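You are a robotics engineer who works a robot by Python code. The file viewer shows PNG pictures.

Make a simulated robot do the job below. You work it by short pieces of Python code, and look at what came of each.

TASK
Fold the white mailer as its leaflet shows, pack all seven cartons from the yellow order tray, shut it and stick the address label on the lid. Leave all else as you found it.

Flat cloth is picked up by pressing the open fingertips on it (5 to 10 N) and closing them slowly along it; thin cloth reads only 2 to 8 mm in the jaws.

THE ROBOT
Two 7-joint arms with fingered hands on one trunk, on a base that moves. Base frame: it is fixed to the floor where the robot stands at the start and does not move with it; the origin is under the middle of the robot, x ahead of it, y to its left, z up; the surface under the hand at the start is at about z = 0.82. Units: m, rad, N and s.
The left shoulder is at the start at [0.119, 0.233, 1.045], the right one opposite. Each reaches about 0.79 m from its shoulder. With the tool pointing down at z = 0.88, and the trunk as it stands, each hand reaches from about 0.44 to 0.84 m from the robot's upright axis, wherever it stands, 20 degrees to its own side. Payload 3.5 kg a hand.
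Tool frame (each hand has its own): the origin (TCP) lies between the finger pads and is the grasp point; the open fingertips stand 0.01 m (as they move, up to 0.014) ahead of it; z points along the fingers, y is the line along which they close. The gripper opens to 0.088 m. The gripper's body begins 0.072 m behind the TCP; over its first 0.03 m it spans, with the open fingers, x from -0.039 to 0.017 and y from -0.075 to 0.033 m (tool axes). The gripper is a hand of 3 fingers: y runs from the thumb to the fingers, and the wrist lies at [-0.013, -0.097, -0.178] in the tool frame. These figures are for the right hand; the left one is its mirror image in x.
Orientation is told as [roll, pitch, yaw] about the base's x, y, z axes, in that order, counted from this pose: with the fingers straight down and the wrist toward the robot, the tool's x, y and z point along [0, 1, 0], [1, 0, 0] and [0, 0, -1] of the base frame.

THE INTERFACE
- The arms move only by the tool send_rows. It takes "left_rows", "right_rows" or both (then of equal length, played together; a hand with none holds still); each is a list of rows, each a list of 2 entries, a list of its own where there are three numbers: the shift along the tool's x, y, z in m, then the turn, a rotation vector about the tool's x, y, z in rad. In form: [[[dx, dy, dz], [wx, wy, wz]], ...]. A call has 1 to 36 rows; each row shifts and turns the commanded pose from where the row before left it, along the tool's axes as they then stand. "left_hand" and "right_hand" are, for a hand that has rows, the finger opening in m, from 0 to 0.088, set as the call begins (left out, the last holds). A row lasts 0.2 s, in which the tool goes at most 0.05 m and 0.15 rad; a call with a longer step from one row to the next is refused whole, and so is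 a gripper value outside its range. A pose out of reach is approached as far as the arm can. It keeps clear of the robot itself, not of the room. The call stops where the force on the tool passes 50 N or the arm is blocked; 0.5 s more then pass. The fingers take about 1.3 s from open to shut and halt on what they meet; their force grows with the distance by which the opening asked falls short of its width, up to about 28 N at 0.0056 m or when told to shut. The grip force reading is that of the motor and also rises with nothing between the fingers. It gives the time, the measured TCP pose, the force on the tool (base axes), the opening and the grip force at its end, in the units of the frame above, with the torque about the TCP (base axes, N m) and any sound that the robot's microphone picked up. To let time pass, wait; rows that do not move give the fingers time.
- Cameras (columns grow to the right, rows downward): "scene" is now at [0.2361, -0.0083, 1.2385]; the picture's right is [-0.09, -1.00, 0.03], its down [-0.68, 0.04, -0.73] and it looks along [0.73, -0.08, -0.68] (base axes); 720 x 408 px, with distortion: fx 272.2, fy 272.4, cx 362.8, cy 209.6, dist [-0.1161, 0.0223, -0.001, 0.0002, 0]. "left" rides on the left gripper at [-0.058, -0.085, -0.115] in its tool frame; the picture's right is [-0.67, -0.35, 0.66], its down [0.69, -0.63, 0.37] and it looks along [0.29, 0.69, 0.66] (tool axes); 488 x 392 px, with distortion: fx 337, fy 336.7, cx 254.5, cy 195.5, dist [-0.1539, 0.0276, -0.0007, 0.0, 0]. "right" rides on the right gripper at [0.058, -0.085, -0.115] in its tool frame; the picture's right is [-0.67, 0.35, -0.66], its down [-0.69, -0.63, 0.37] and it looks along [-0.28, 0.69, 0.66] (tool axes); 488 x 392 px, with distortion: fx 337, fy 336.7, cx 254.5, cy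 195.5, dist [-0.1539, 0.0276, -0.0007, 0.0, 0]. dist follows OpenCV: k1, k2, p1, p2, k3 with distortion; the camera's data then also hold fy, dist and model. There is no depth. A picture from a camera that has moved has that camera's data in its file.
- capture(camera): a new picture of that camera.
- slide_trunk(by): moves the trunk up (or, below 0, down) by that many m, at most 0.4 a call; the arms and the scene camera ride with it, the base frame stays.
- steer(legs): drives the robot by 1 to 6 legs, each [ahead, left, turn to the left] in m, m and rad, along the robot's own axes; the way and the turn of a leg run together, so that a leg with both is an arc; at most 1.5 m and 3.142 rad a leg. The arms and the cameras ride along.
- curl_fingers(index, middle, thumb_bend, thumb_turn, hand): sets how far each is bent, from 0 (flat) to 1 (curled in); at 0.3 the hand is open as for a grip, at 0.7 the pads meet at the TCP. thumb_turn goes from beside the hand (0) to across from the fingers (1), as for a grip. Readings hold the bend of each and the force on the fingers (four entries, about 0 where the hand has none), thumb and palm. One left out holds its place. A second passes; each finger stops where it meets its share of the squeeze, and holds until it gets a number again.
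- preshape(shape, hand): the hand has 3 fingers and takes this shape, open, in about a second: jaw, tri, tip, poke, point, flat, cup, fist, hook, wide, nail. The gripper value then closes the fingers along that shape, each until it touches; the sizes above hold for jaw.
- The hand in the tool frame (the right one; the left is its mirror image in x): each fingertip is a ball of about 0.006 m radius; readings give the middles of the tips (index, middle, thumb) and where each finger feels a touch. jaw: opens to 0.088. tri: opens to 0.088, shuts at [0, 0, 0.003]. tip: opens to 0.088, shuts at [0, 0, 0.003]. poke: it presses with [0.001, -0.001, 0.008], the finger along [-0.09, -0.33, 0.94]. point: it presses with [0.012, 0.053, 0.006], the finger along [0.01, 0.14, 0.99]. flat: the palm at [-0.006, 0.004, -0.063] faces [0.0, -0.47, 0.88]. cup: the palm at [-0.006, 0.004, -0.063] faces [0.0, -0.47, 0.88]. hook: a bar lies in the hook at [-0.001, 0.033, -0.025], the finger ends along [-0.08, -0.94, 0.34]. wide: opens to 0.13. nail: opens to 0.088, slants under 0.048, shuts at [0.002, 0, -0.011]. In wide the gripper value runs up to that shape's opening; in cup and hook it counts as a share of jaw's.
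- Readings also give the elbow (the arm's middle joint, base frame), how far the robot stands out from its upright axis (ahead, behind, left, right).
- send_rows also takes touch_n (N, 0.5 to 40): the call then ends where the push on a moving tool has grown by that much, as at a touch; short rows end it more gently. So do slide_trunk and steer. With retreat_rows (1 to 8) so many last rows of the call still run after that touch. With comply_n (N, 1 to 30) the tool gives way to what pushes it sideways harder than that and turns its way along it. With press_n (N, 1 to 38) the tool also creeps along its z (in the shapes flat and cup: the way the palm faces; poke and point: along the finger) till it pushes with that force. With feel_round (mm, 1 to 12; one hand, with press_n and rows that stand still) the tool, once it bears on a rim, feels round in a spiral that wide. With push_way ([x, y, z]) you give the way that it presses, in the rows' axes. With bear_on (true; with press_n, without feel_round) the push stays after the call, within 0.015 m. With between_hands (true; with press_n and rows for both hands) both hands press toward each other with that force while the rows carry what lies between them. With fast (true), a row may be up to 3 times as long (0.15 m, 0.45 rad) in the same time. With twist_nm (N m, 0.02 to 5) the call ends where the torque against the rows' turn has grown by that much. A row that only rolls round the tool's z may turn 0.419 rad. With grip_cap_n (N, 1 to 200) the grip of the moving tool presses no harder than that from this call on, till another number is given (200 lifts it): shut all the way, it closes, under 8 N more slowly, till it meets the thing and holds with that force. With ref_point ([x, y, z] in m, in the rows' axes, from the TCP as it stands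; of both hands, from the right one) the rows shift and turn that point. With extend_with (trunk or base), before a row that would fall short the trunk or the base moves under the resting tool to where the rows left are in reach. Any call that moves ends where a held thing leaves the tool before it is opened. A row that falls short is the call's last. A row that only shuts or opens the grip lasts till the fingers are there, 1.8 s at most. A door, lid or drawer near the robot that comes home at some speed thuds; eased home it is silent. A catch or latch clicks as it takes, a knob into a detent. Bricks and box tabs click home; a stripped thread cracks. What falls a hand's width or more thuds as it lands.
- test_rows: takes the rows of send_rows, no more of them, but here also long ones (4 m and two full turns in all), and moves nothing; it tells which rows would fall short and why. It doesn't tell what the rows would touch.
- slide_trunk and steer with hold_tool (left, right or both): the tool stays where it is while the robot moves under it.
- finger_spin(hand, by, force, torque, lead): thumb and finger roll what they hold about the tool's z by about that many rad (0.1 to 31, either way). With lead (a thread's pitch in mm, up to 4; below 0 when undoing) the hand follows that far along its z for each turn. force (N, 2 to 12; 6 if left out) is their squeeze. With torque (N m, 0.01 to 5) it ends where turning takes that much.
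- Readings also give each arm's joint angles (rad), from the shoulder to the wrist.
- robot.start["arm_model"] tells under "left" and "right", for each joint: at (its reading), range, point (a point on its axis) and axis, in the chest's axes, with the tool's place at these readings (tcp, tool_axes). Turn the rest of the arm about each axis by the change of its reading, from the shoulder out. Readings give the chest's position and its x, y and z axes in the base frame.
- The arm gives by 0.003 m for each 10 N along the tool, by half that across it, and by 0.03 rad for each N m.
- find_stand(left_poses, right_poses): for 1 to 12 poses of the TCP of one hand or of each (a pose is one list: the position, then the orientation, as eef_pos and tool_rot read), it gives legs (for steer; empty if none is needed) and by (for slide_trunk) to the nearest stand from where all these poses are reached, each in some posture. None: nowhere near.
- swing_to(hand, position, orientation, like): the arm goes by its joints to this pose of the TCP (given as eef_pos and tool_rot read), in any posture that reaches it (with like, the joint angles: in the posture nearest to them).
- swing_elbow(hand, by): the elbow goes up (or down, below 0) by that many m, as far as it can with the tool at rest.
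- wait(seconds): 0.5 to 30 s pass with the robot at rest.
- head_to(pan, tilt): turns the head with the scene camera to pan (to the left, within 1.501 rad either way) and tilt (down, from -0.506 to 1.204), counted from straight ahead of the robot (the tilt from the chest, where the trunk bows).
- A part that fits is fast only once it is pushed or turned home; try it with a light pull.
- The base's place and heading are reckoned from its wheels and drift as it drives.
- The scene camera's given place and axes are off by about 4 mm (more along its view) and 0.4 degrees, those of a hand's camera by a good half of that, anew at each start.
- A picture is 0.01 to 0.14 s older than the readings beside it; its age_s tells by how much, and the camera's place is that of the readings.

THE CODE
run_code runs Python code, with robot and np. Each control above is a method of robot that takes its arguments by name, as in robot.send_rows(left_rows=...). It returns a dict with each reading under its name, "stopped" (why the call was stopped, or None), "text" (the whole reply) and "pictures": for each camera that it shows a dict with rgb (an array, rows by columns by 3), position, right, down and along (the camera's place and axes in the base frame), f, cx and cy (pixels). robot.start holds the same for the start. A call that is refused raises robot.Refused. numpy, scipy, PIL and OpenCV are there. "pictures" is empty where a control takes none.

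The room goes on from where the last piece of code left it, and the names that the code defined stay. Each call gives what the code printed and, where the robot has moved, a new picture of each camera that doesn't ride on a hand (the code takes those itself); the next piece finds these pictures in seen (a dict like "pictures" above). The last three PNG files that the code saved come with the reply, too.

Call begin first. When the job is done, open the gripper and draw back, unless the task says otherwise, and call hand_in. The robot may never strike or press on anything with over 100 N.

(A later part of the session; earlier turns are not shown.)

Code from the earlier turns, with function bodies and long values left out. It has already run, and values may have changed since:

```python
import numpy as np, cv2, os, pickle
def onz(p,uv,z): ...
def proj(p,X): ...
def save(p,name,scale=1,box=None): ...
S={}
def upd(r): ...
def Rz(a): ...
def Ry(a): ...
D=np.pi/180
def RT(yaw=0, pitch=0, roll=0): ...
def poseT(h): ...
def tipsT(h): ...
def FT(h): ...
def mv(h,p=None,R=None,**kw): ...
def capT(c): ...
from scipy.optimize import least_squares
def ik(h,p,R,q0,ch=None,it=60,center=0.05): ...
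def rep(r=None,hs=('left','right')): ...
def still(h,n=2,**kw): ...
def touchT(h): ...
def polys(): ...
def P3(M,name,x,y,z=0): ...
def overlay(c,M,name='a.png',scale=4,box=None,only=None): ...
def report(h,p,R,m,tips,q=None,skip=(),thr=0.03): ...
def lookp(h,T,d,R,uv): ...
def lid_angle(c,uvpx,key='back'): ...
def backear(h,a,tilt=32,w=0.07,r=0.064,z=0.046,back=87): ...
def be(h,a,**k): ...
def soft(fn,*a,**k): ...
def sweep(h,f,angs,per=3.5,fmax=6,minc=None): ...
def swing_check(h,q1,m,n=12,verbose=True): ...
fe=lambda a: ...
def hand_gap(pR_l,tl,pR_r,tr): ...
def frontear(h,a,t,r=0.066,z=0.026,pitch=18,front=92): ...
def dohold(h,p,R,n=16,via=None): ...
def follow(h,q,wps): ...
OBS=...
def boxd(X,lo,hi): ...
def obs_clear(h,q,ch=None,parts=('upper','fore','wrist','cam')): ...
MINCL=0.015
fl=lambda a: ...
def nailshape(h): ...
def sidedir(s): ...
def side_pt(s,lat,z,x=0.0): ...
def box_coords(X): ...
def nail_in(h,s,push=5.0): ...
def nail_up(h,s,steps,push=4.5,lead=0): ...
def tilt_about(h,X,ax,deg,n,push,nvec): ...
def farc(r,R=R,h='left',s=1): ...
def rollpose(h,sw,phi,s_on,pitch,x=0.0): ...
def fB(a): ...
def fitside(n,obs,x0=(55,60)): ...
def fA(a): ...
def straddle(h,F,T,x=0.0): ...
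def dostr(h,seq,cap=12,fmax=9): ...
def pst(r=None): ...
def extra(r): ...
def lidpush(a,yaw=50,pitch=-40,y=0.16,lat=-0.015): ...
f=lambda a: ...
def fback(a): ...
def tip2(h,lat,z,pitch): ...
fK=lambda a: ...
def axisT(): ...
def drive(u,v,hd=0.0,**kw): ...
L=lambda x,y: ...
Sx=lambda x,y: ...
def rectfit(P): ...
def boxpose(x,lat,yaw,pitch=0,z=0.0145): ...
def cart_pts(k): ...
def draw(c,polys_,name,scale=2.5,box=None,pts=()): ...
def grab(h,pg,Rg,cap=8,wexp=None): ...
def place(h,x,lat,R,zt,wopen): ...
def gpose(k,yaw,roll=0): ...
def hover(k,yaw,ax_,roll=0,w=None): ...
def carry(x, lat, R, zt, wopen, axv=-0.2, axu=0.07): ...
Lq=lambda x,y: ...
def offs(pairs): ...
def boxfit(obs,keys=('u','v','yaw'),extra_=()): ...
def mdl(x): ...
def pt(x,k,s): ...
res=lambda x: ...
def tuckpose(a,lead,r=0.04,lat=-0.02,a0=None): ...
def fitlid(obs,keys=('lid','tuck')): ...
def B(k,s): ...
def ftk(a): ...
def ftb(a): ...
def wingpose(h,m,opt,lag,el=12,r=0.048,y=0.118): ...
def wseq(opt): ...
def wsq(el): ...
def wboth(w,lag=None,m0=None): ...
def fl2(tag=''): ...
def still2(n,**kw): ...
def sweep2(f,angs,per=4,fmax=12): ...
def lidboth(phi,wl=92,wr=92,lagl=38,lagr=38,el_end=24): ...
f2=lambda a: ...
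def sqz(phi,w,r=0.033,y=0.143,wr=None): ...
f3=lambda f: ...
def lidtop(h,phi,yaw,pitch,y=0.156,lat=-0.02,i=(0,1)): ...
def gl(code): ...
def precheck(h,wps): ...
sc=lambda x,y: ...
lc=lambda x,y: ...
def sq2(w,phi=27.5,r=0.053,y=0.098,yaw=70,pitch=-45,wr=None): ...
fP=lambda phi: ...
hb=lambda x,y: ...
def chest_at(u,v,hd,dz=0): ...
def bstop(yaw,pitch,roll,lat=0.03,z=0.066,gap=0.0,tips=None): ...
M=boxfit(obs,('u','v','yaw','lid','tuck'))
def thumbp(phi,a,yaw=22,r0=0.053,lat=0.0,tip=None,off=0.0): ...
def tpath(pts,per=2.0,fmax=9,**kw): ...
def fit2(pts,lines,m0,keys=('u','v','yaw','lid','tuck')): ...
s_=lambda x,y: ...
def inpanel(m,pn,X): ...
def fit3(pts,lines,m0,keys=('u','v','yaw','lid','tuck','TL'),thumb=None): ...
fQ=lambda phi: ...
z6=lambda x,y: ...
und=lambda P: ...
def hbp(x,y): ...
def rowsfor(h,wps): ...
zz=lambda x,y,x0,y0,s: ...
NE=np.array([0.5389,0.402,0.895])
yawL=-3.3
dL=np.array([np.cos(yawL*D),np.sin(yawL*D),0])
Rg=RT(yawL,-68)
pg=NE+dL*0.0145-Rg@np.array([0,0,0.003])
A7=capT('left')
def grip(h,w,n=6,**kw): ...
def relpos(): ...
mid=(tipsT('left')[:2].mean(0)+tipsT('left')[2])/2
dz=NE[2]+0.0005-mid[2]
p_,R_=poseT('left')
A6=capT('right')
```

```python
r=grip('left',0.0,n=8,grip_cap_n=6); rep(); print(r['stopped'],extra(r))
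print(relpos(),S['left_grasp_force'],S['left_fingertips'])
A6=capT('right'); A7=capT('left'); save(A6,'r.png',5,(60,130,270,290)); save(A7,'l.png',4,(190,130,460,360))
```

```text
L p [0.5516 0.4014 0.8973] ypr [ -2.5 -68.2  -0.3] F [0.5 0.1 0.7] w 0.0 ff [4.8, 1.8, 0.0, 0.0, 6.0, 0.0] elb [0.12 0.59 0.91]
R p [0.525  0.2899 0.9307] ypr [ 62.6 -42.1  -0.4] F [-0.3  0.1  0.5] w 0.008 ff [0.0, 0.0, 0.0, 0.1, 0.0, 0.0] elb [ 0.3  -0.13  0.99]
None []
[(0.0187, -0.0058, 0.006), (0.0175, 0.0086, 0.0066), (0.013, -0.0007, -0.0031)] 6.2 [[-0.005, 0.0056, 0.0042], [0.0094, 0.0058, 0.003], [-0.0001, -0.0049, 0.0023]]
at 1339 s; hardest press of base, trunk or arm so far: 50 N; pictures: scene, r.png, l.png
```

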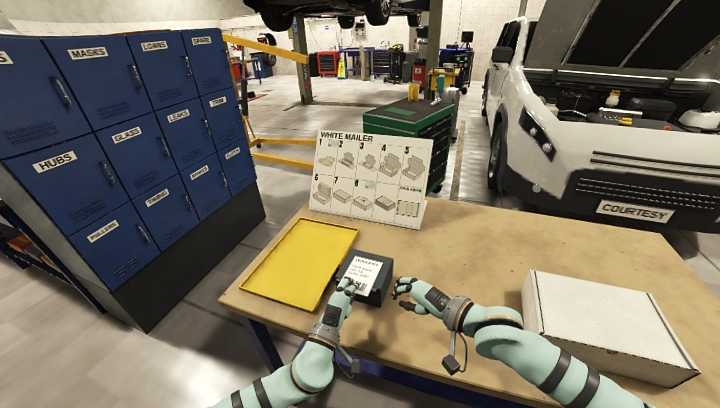

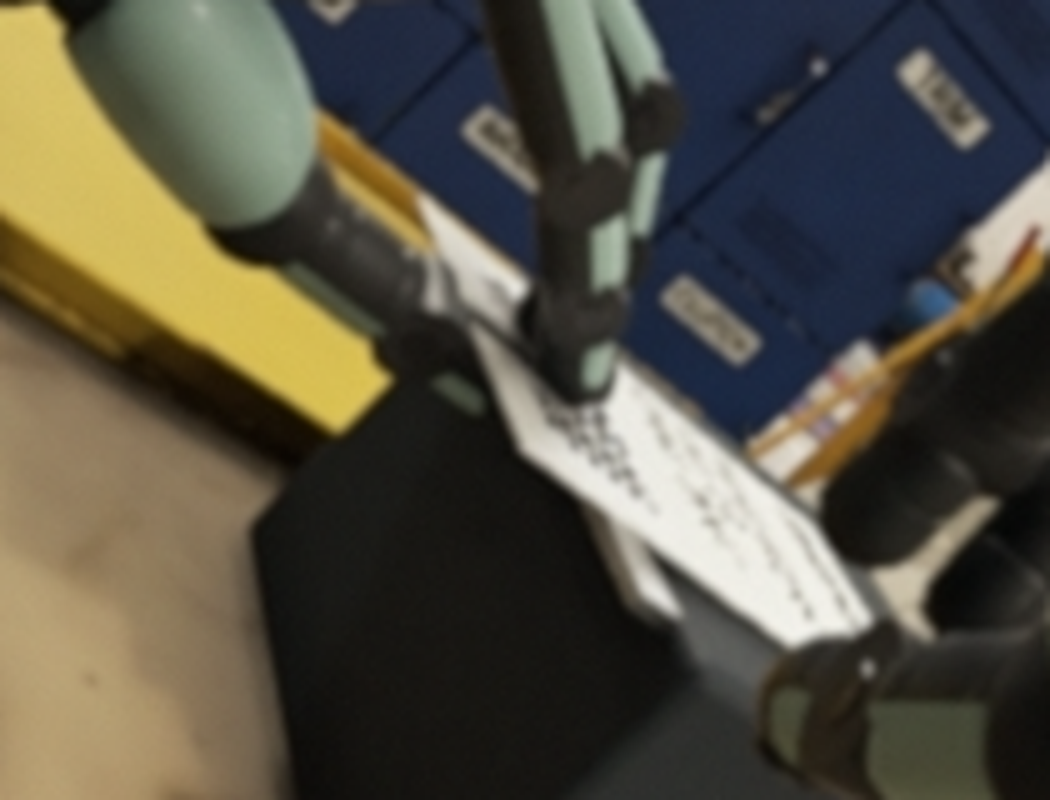

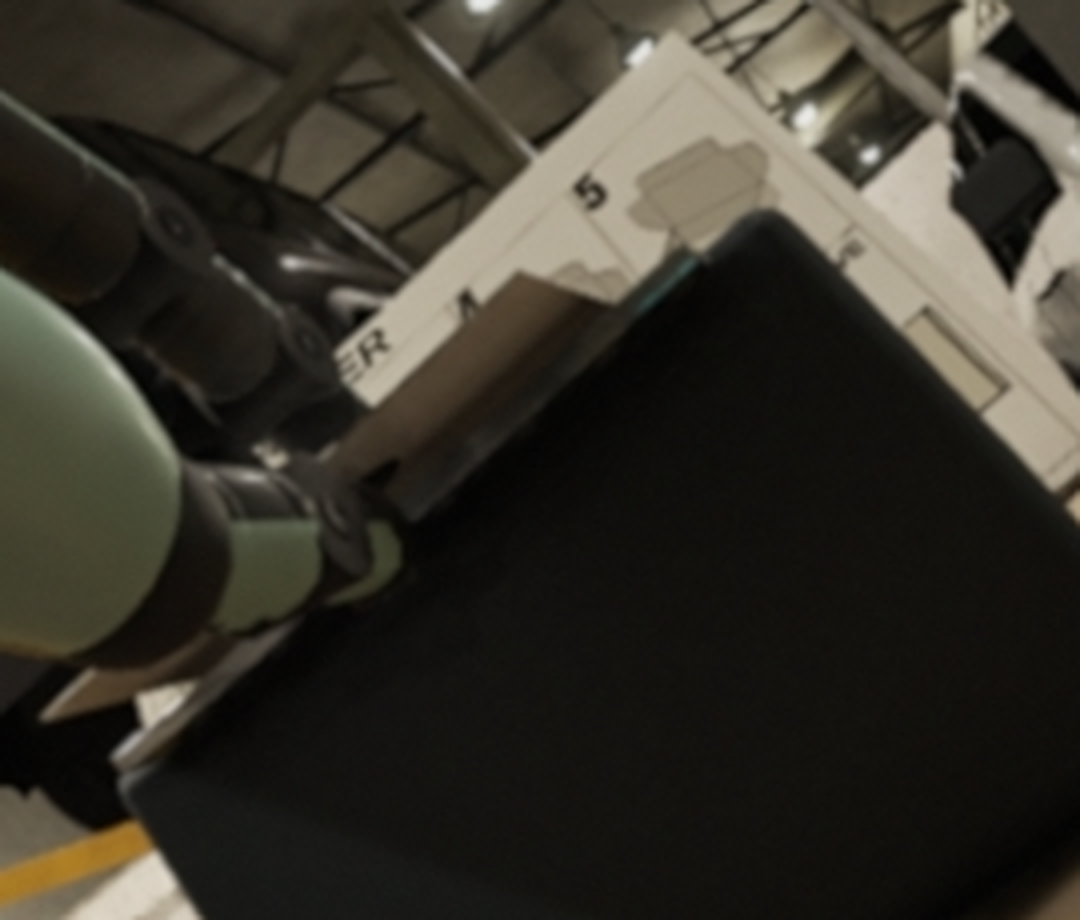

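```python
def lift(h,d,n,**kw):
    p_,R_=poseT(h); r=upd(robot.send_rows(**{h+'_rows':[[(R_.T@(np.array(d,float)/n)).tolist(),[0,0,0]]]*n+[[[0,0,0],[0,0,0]]]*2},**kw)); print(poseT(h)[0].round(4),FT(h).round(1),S[h+'_finger forces'],r['stopped'],extra(r)); return r
lift('left',[0,0,0.012],6); A6=capT('right'); save(A6,'r0.png',4,(20,70,290,300))
lift('left',[-0.004,0,0.025],8); A6=capT('right'); save(A6,'r.png',4,(20,70,290,300))
A7=capT('left'); save(A7,'l.png',4,(190,130,460,380))
```

```text
[0.5521 0.4017 0.9099] [-0.4 -0.   0.2] [3.6, 1.4, 0.1, 0.0, 4.9, 0.0] None []
[0.5487 0.4014 0.9342] [-0.4  0.   0.4] [3.2, 1.7, 0.1, 0.0, 5.0, 0.0] None []
at 1342 s; hardest press of base, trunk or arm so far: 50 N; pictures: scene, r0.png, r.png, l.png
```

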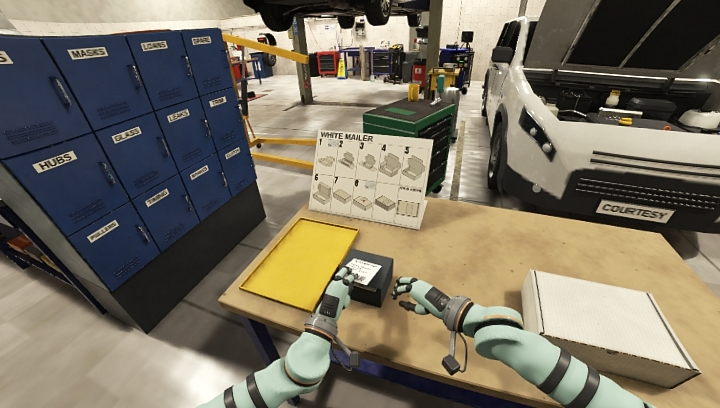

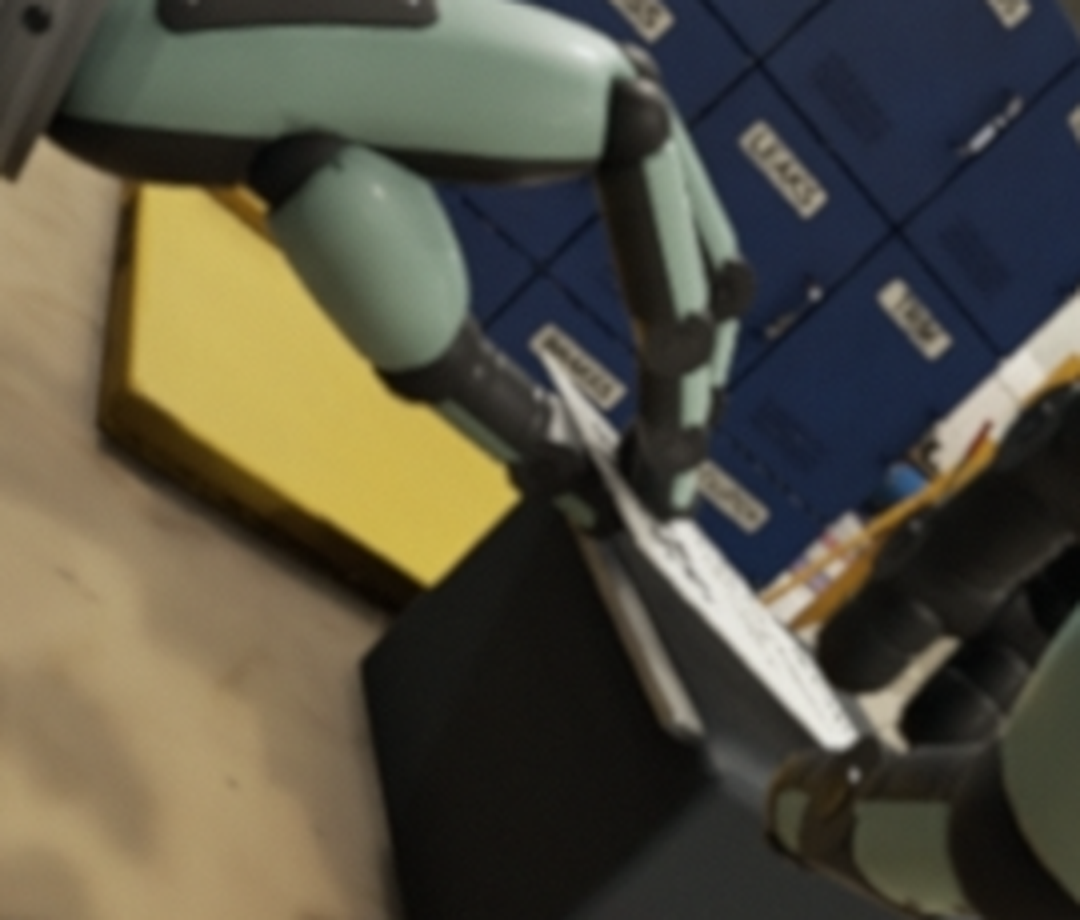

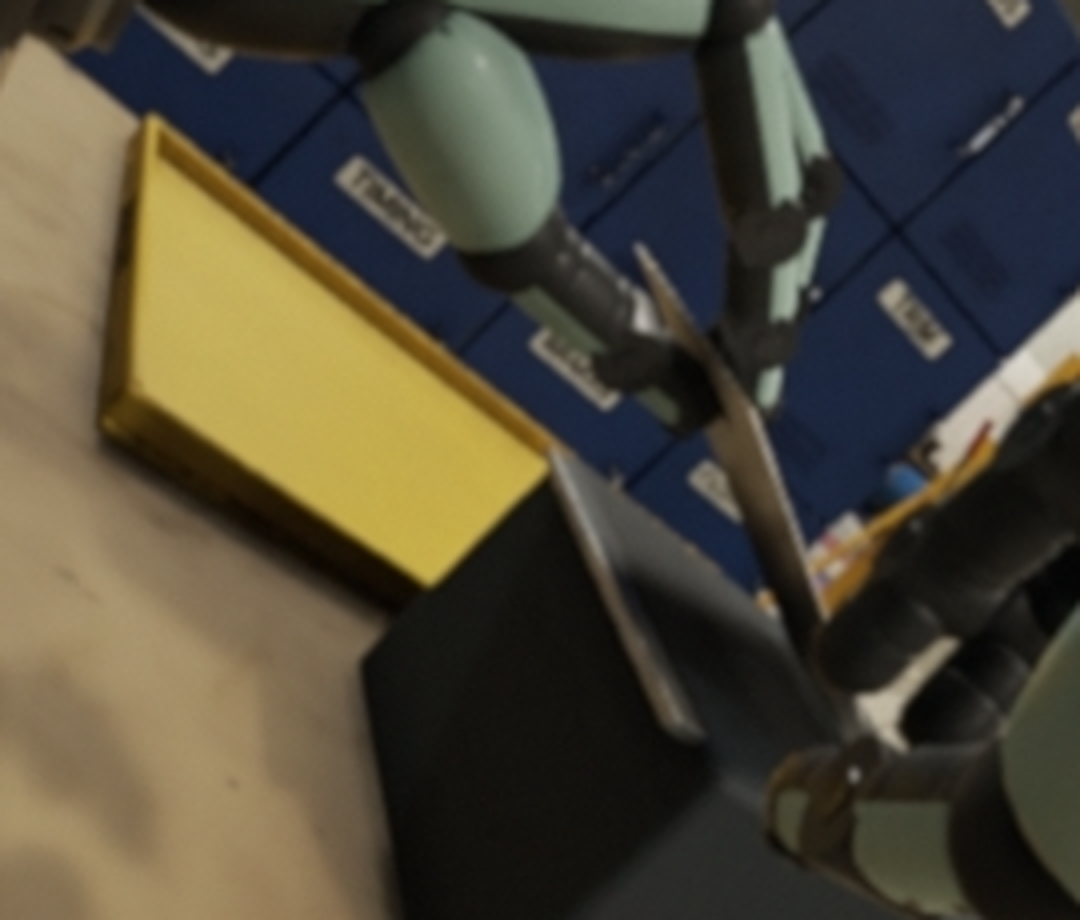

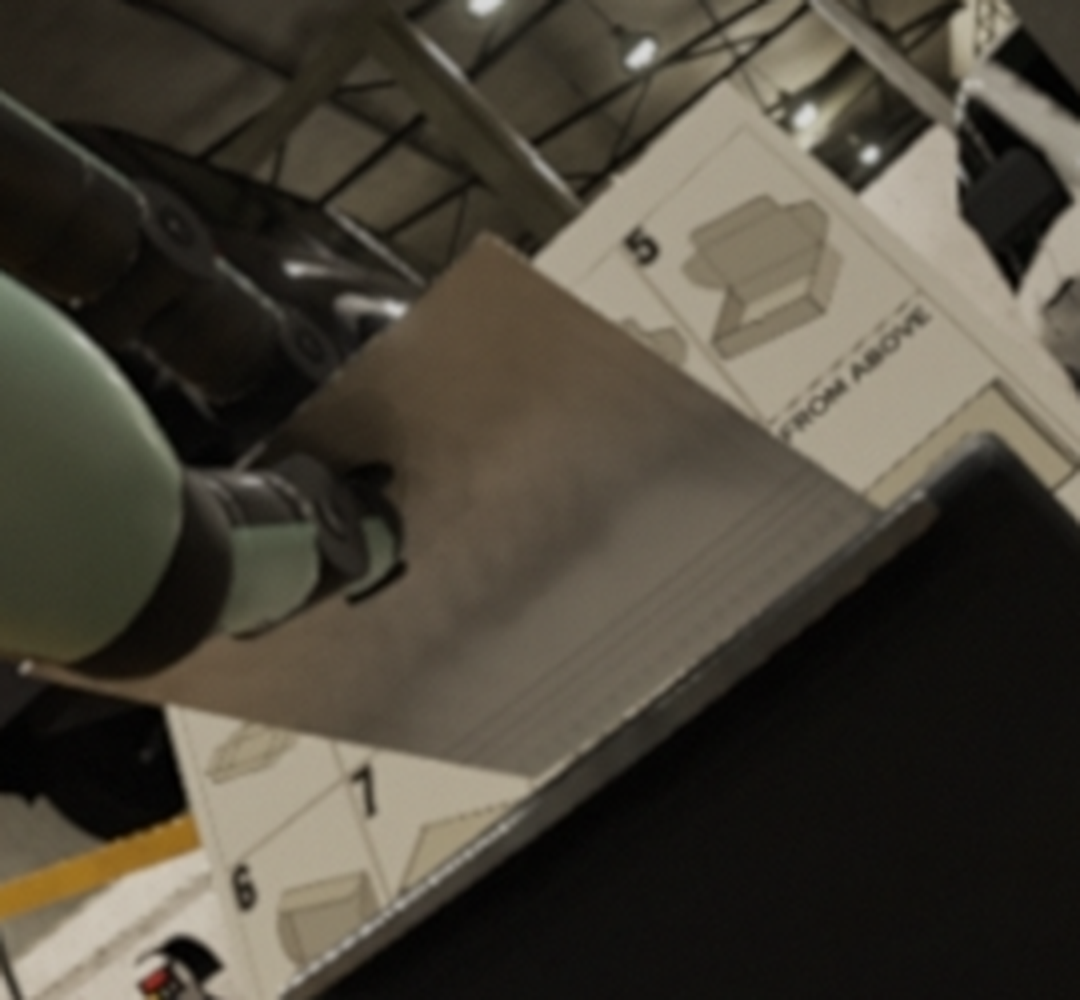

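```python
lift('left',[-0.004,0,0.02],8); A7=capT('left'); save(A7,'l0.png',4,(190,130,488,392))
lift('left',[-0.004,0,0.03],8); A8=capT('left'); save(A8,'l.png',4,(190,130,488,392))
A6=capT('right'); save(A6,'r.png',2.5)
```

```text
[0.5433 0.4008 0.9563] [-0.2 -0.2  0.7] [4.0, 1.6, 0.1, 0.1, 5.3, 0.1] None []
[0.54   0.4007 0.9865] [-0.3 -0.1  0.7] [3.8, 1.9, 0.1, 0.0, 5.7, 0.0] None []
at 1347 s; hardest press of base, trunk or arm so far: 50 N; pictures: scene, l0.png, l.png, r.png
```

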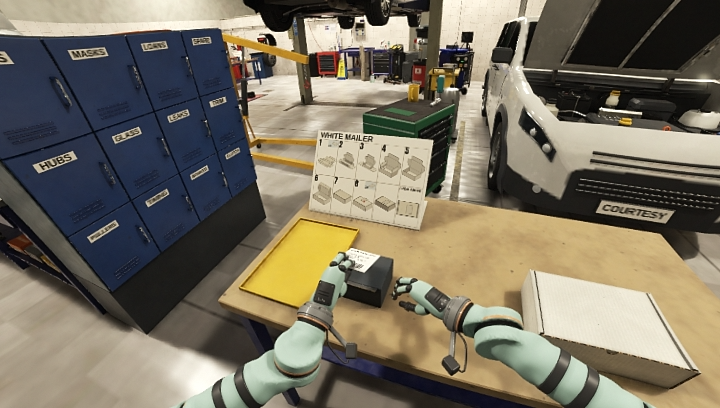

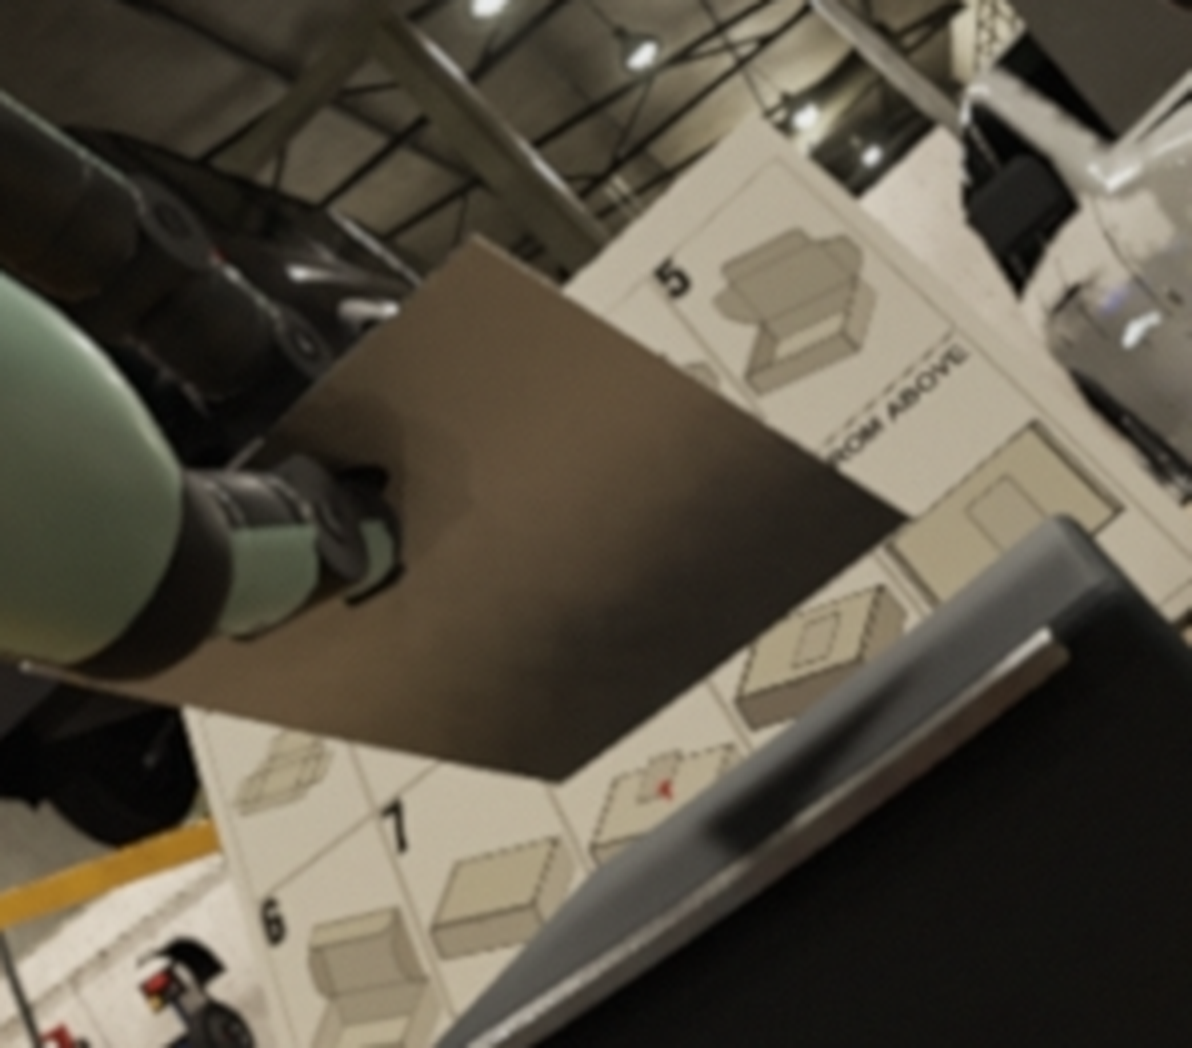

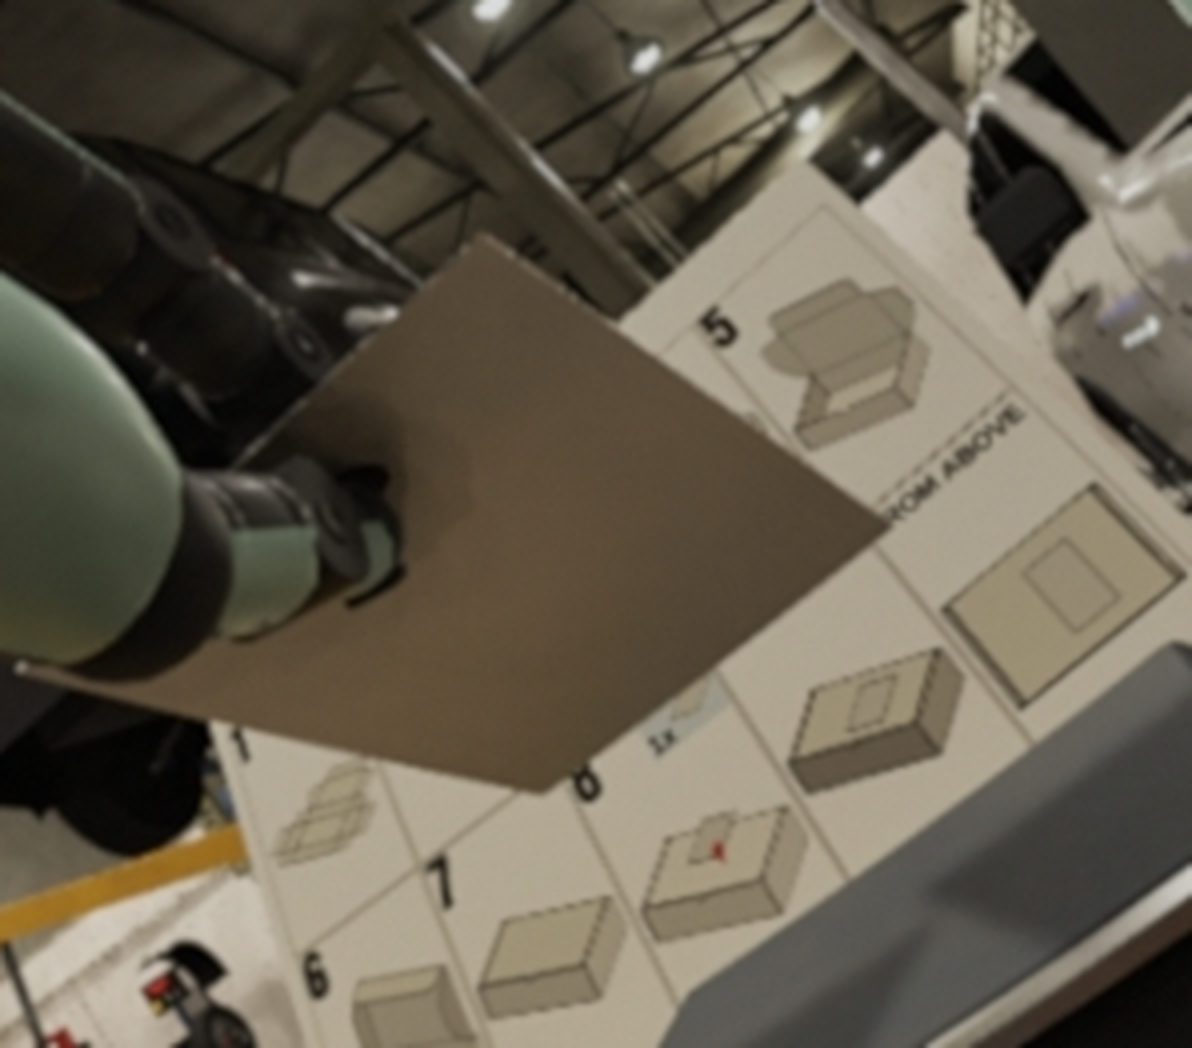

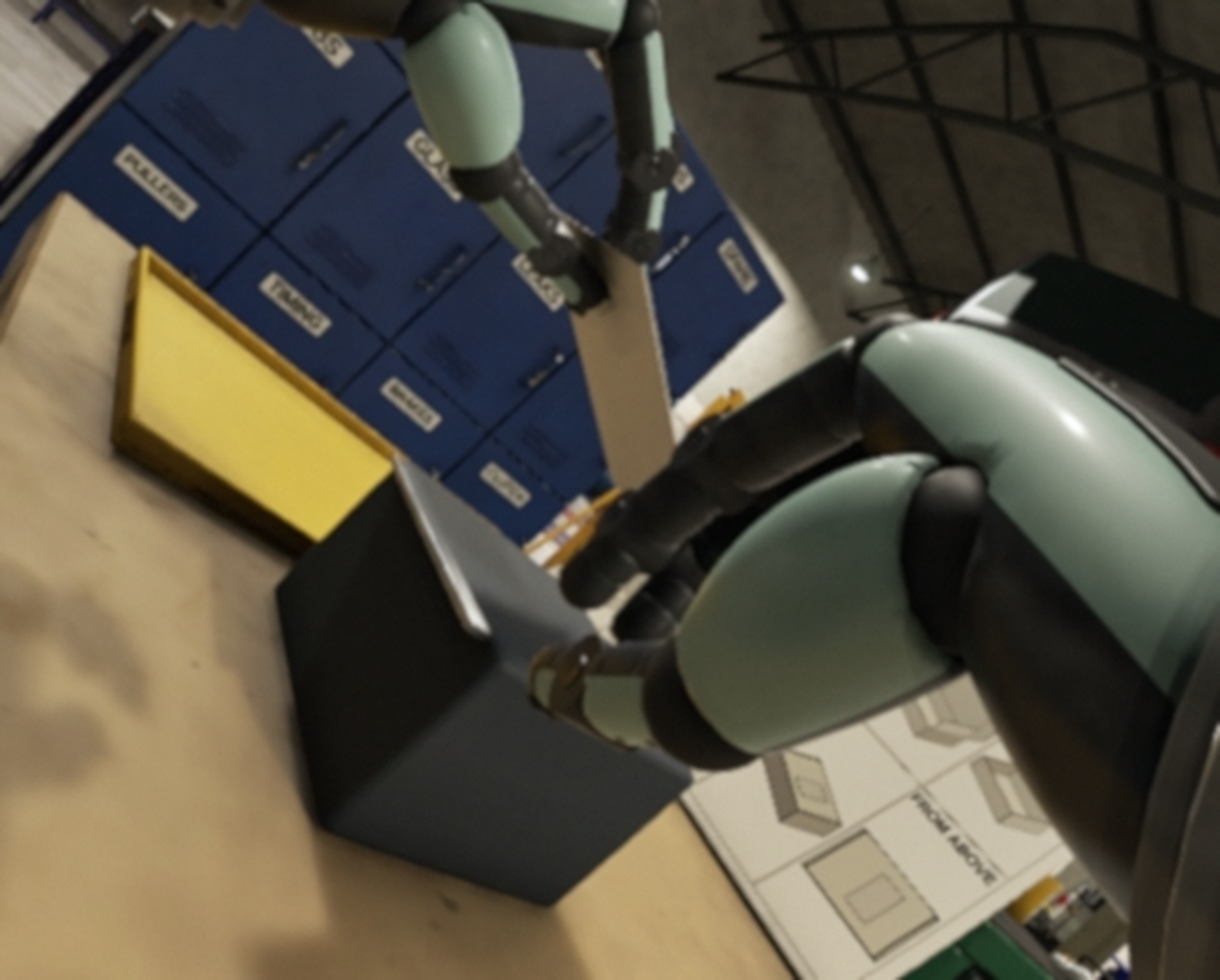

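```python
from scipy.spatial.transform import Rotation as Ro
LL,LW=0.115,0.0765
LC=np.array([[-LL/2,-LW/2,0],[LL/2,-LW/2,0],[LL/2,LW/2,0],[-LL/2,LW/2,0]])  # NR FR FL NL
def labelfit(obs,c0,Q0):
    def res(x):
        Q=Q0@Ro.from_rotvec(x[3:]).as_matrix(); return np.concatenate([proj(cc,x[:3]+Q@LC[i])-np.array(uv) for cc,i,uv in obs])
    r=least_squares(res,np.r_[c0,0,0,0],x_scale=[.01]*3+[.1]*3); Q=Q0@Ro.from_rotvec(r.x[3:]).as_matrix()
    print('centre',r.x[:3].round(4),'ypr',Ro.from_matrix(Q).as_euler('ZYX',degrees=True).round(1),res(r.x).round(1)); return r.x[:3],Q
p_,R_=poseT('left')
ob_=[(A8,i,zz(*uv,190,130,4)) for i,uv in enumerate([(480,235),(891,524),(541,795),(18,668)])]
cL,QL=labelfit(ob_,p_+np.array([0.04,0,-0.02]),Rz(-3*D)@Ry(28*D))
print('pinch in label',QL.T@((tipsT('left')[:2].mean(0)+tipsT('left')[2])/2-cL),[ (QL.T@(t-cL)).round(4) for t in tipsT('left')])
LT=(R_.T@(cL-p_),R_.T@QL); print(LT)
```

```text
centre [0.5812 0.3998 0.9678] ypr [-3.8 25.   1. ] [-0.1 -0.2  0.   0.3 -0.  -0.3  0.1  0.2]
pinch in label [-0.0428 -0.0005 -0.0004] [array([-0.0424, -0.0063,  0.0034]), array([-0.0434,  0.0081,  0.0046]), array([-0.0427, -0.0019, -0.0048])]
(array([ 0.0013, -0.0021,  0.0452]), array([[-0.0125,  0.9996, -0.026 ],
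       [-0.054 ,  0.0253,  0.9982],
       [ 0.9985,  0.0139,  0.0537]]))
at 1347 s; hardest press of base, trunk or arm so far: 50 N; pictures: none, as the robot has not moved
```

```python
mv('right',np.array([0.51,0.22,1.00]),RT(55,-35),quiet=True); mv('right',np.array([0.52,0.03,1.05]),RT(55,-20))
lift('left',[-0.01,0,0.02],4)
def lidz(x): return 0.0815-0.003*(0.09-x)/0.18
def labpose(tilt,pitch,xe=0.0575,ye=-0.021,up=0.0):
    E=P3(M,'base',xe,ye,lidz(xe)+up); Q=Rz(M['yaw']*D)@Ry(tilt*D)
    pin=E+Q@np.array([-0.1003,0,0.0003]); R_=RT(M['yaw']+0.9,pitch)
    return pin-R_@np.array([0.001,0.0004,0.003]),R_
tsh=np.array(S['left_fingertips'])
for pitch in (-68,-62,-56):
    for tilt in (25,14,10,8):
        p_,R_=labpose(tilt,pitch); print(pitch,tilt,p_.round(3),report('left',p_,R_,dict(M,lid=90.5),tsh,thr=0.02))
for st in [(0.05,-0.28,0),(0.05,-0.32,0),(0.06,-0.30,8),(0.03,-0.28,0)]:
    ch=chest_at(*st); p_,R_=labpose(10,-60); qL,e_,mg=ik('left',p_,R_,np.array(S['left_joint angles']),ch=ch,center=0)
    wr=p_+R_@np.array([0.013,-0.097,-0.178])
    pr=P3(M,'base',0.045,-0.021,0.09); qR,e2,mg2=ik('right',pr,RT(60,-8),np.array([1.2,0.7,-0.9,1.3,1.8,-1.2,0.0]),ch=ch,center=0)
    print(st,qL.round(2),round(mg,2),'r',np.hypot(wr[0]-st[0],wr[1]-st[1]).round(3),qR.round(2),round(mg2,2),round(e2,4))
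```

```text
R p [0.5208 0.0304 1.0509] ypr [ 54.9 -20.3  -0.2] F [-0.5  1.3 -0.2] w 0.008 ff [0.1, 0.0, 0.0, 0.0, 0.0, 0.0] elb [ 0.23 -0.29  1.16]
   >> left_touch: [[-0.0052, 0.0009, 0.0027], [0.0104, 0.0012, 0.003], [-0.0006, -0.0001, 0.0027]]
[0.53   0.4006 1.0061] [ 0.2 -0.3 -0.5] [3.8, 1.9, 0.0, 0.0, 5.8, 0.0] None []
-68 25 [ 0.575 -0.158  0.946] {'thb': (0.013, 'tuck'), 'tht': (0.019, 'tuck')}
-68 14 [ 0.568 -0.158  0.928] {'thb': (-0.005, 'tuck'), 'tht': (0.001, 'tuck')}
-68 10 [ 0.567 -0.158  0.921] {'idx': (0.015, 'lid'), 'mid': (0.016, 'lid'), 'thb': (-0.01, 'front'), 'tht': (-0.005, 'tuck')}
-68 8 [ 0.566 -0.158  0.918] {'idx': (0.011, 'lid'), 'mid': (0.013, 'lid'), 'thb': (-0.01, 'front'), 'tht': (-0.005, 'tuck')}
-62 25 [ 0.575 -0.158  0.946] {'thb': (0.018, 'tuck')}
-62 14 [ 0.569 -0.158  0.928] {'thb': (0.0, 'tuck'), 'tht': (0.006, 'tuck')}
-62 10 [ 0.567 -0.158  0.922] {'idx': (0.014, 'lid'), 'mid': (0.016, 'lid'), 'thb': (-0.006, 'front'), 'tht': (-0.0, 'tuck')}
-62 8 [ 0.567 -0.158  0.918] {'idx': (0.011, 'lid'), 'mid': (0.013, 'lid'), 'thb': (-0.008, 'front'), 'tht': (-0.003, 'tuck')}
-56 25 [ 0.575 -0.158  0.947] {}
-56 14 [ 0.569 -0.158  0.929] {'thb': (0.006, 'tuck'), 'tht': (0.011, 'tuck')}
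-56 10 [ 0.567 -0.158  0.922] {'idx': (0.014, 'lid'), 'mid': (0.016, 'lid'), 'thb': (-0.0, 'front'), 'tht': (0.005, 'tuck')}
-56 8 [ 0.567 -0.158  0.918] {'idx': (0.011, 'lid'), 'mid': (0.013, 'lid'), 'thb': (-0.003, 'front'), 'tht': (0.001, 'tuck')}
(0.05, -0.28, 0) [ 0.23  0.41 -0.64  1.94 -0.91 -0.86  1.64] 0.58 r 0.347 [ 1.35  0.17 -0.97  0.82  1.54 -0.93 -0.06] 0.57 0.0
(0.05, -0.32, 0) [ 0.19  0.5  -0.58  1.97 -0.9  -0.8   1.68] 0.54 r 0.366 [ 1.43  0.01 -0.94  0.58  1.57 -0.89 -0.16] 0.41 0.0
(0.06, -0.3, 8) [ 0.32  0.39 -0.72  1.88 -0.9  -0.79  1.64] 0.63 r 0.347 [ 1.26  0.38 -1.    1.11  1.4  -0.93  0.23] 0.78 0.0
(0.03, -0.28, 0) [ 0.28  0.4  -0.63  1.88 -0.9  -0.84  1.65] 0.64 r 0.366 [ 1.4   0.08 -0.91  0.58  1.63 -0.92 -0.25] 0.48 0.0
at 1351 s; hardest press of base, trunk or arm so far: 50 N; pictures: scene
```

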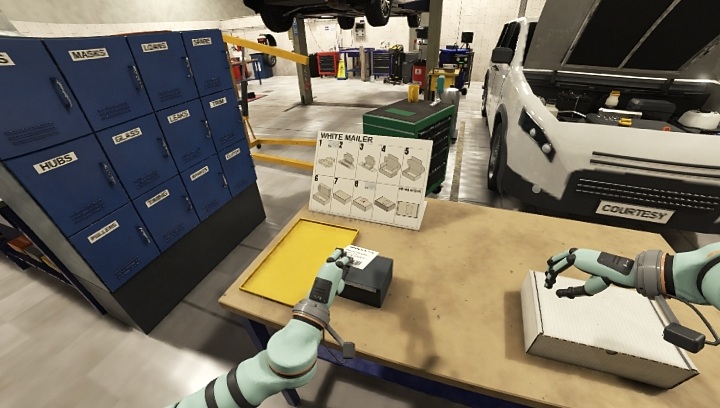

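```python
r=upd(robot.head_to(pan=-1.25,tilt=0.7))
```

```text
at 1353 s; hardest press of base, trunk or arm so far: 50 N; pictures: scene
```

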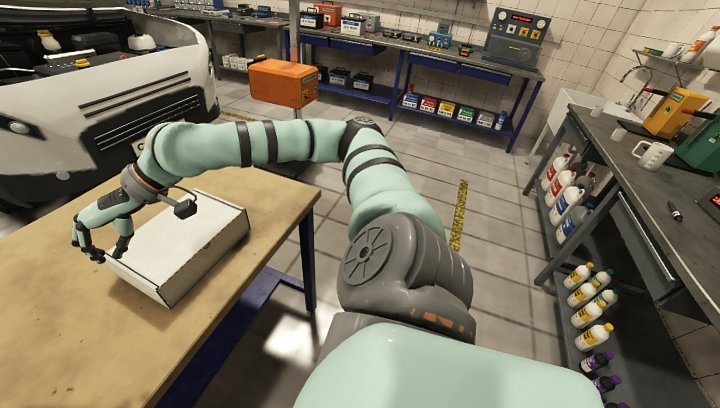

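```python
c=capT('scene')
for uv in [(537,284),(523,193),(311,310)]: print(uv,np.round(onz(c,uv,0.0),3))
for uv in [(568,106),(720,330)]: print(uv,np.round(onz(c,uv,0.88),3))
for uv in [(583,350),(592,392)]: print(uv,np.round(onz(c,uv,0.2),3))
print(S['stands out'],axisT())
```

```text
(537, 284) [-0.833 -1.182  0.   ]
(523, 193) [-0.856 -2.27   0.   ]
(311, 310) [ 0.469 -0.492  0.   ]
(568, 106) [-0.78  -2.165  0.88 ]
(720, 330) [-0.714 -0.383  0.88 ]
(583, 350) [-0.897 -0.657  0.2  ]
(592, 392) [-0.894 -0.461  0.2  ]
[0.52, 0.263, 0.469, 0.579] [0.033  0.2145 0.003 ]
at 1353 s; hardest press of base, trunk or arm so far: 50 N; pictures: none, as the robot has not moved
```

```python
upd(robot.head_to(pan=0.1,tilt=0.55))
r=drive(0.05,-0.29,0); r=drive(0.06,-0.29,8); rep()
c=capT('scene'); M['lid']=90.8; bs=overlay(c,M,'s.png')
A8=capT('left'); save(A8,'l.png',2.5)
cr_=capT('right'); overlay(cr_,M,'r.png',scale=2.5,box=(0,0,488,392))
```

```text
axis [ 0.0454 -0.2913  0.001 ] None []
axis [ 0.0622 -0.2869  0.145 ] None []
L p [ 0.5309 -0.0383  1.0044] ypr [  4.7 -67.9   0.3] F [ 0.2  0.4 -0.3] w 0.0 ff [3.9, 1.9, 0.1, 0.0, 5.7, 0.0] elb [0.1  0.12 0.92]
R p [ 0.5729 -0.4063  1.0503] ypr [ 62.7 -20.1  -0.1] F [ 0.1 -0.3  0.3] w 0.008 ff [0.1, 0.0, 0.1, 0.0, 0.0, 0.1] elb [ 0.32 -0.77  1.16]
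at 1359 s; hardest press of base, trunk or arm so far: 50 N; pictures: scene, s.png, l.png, r.png
```

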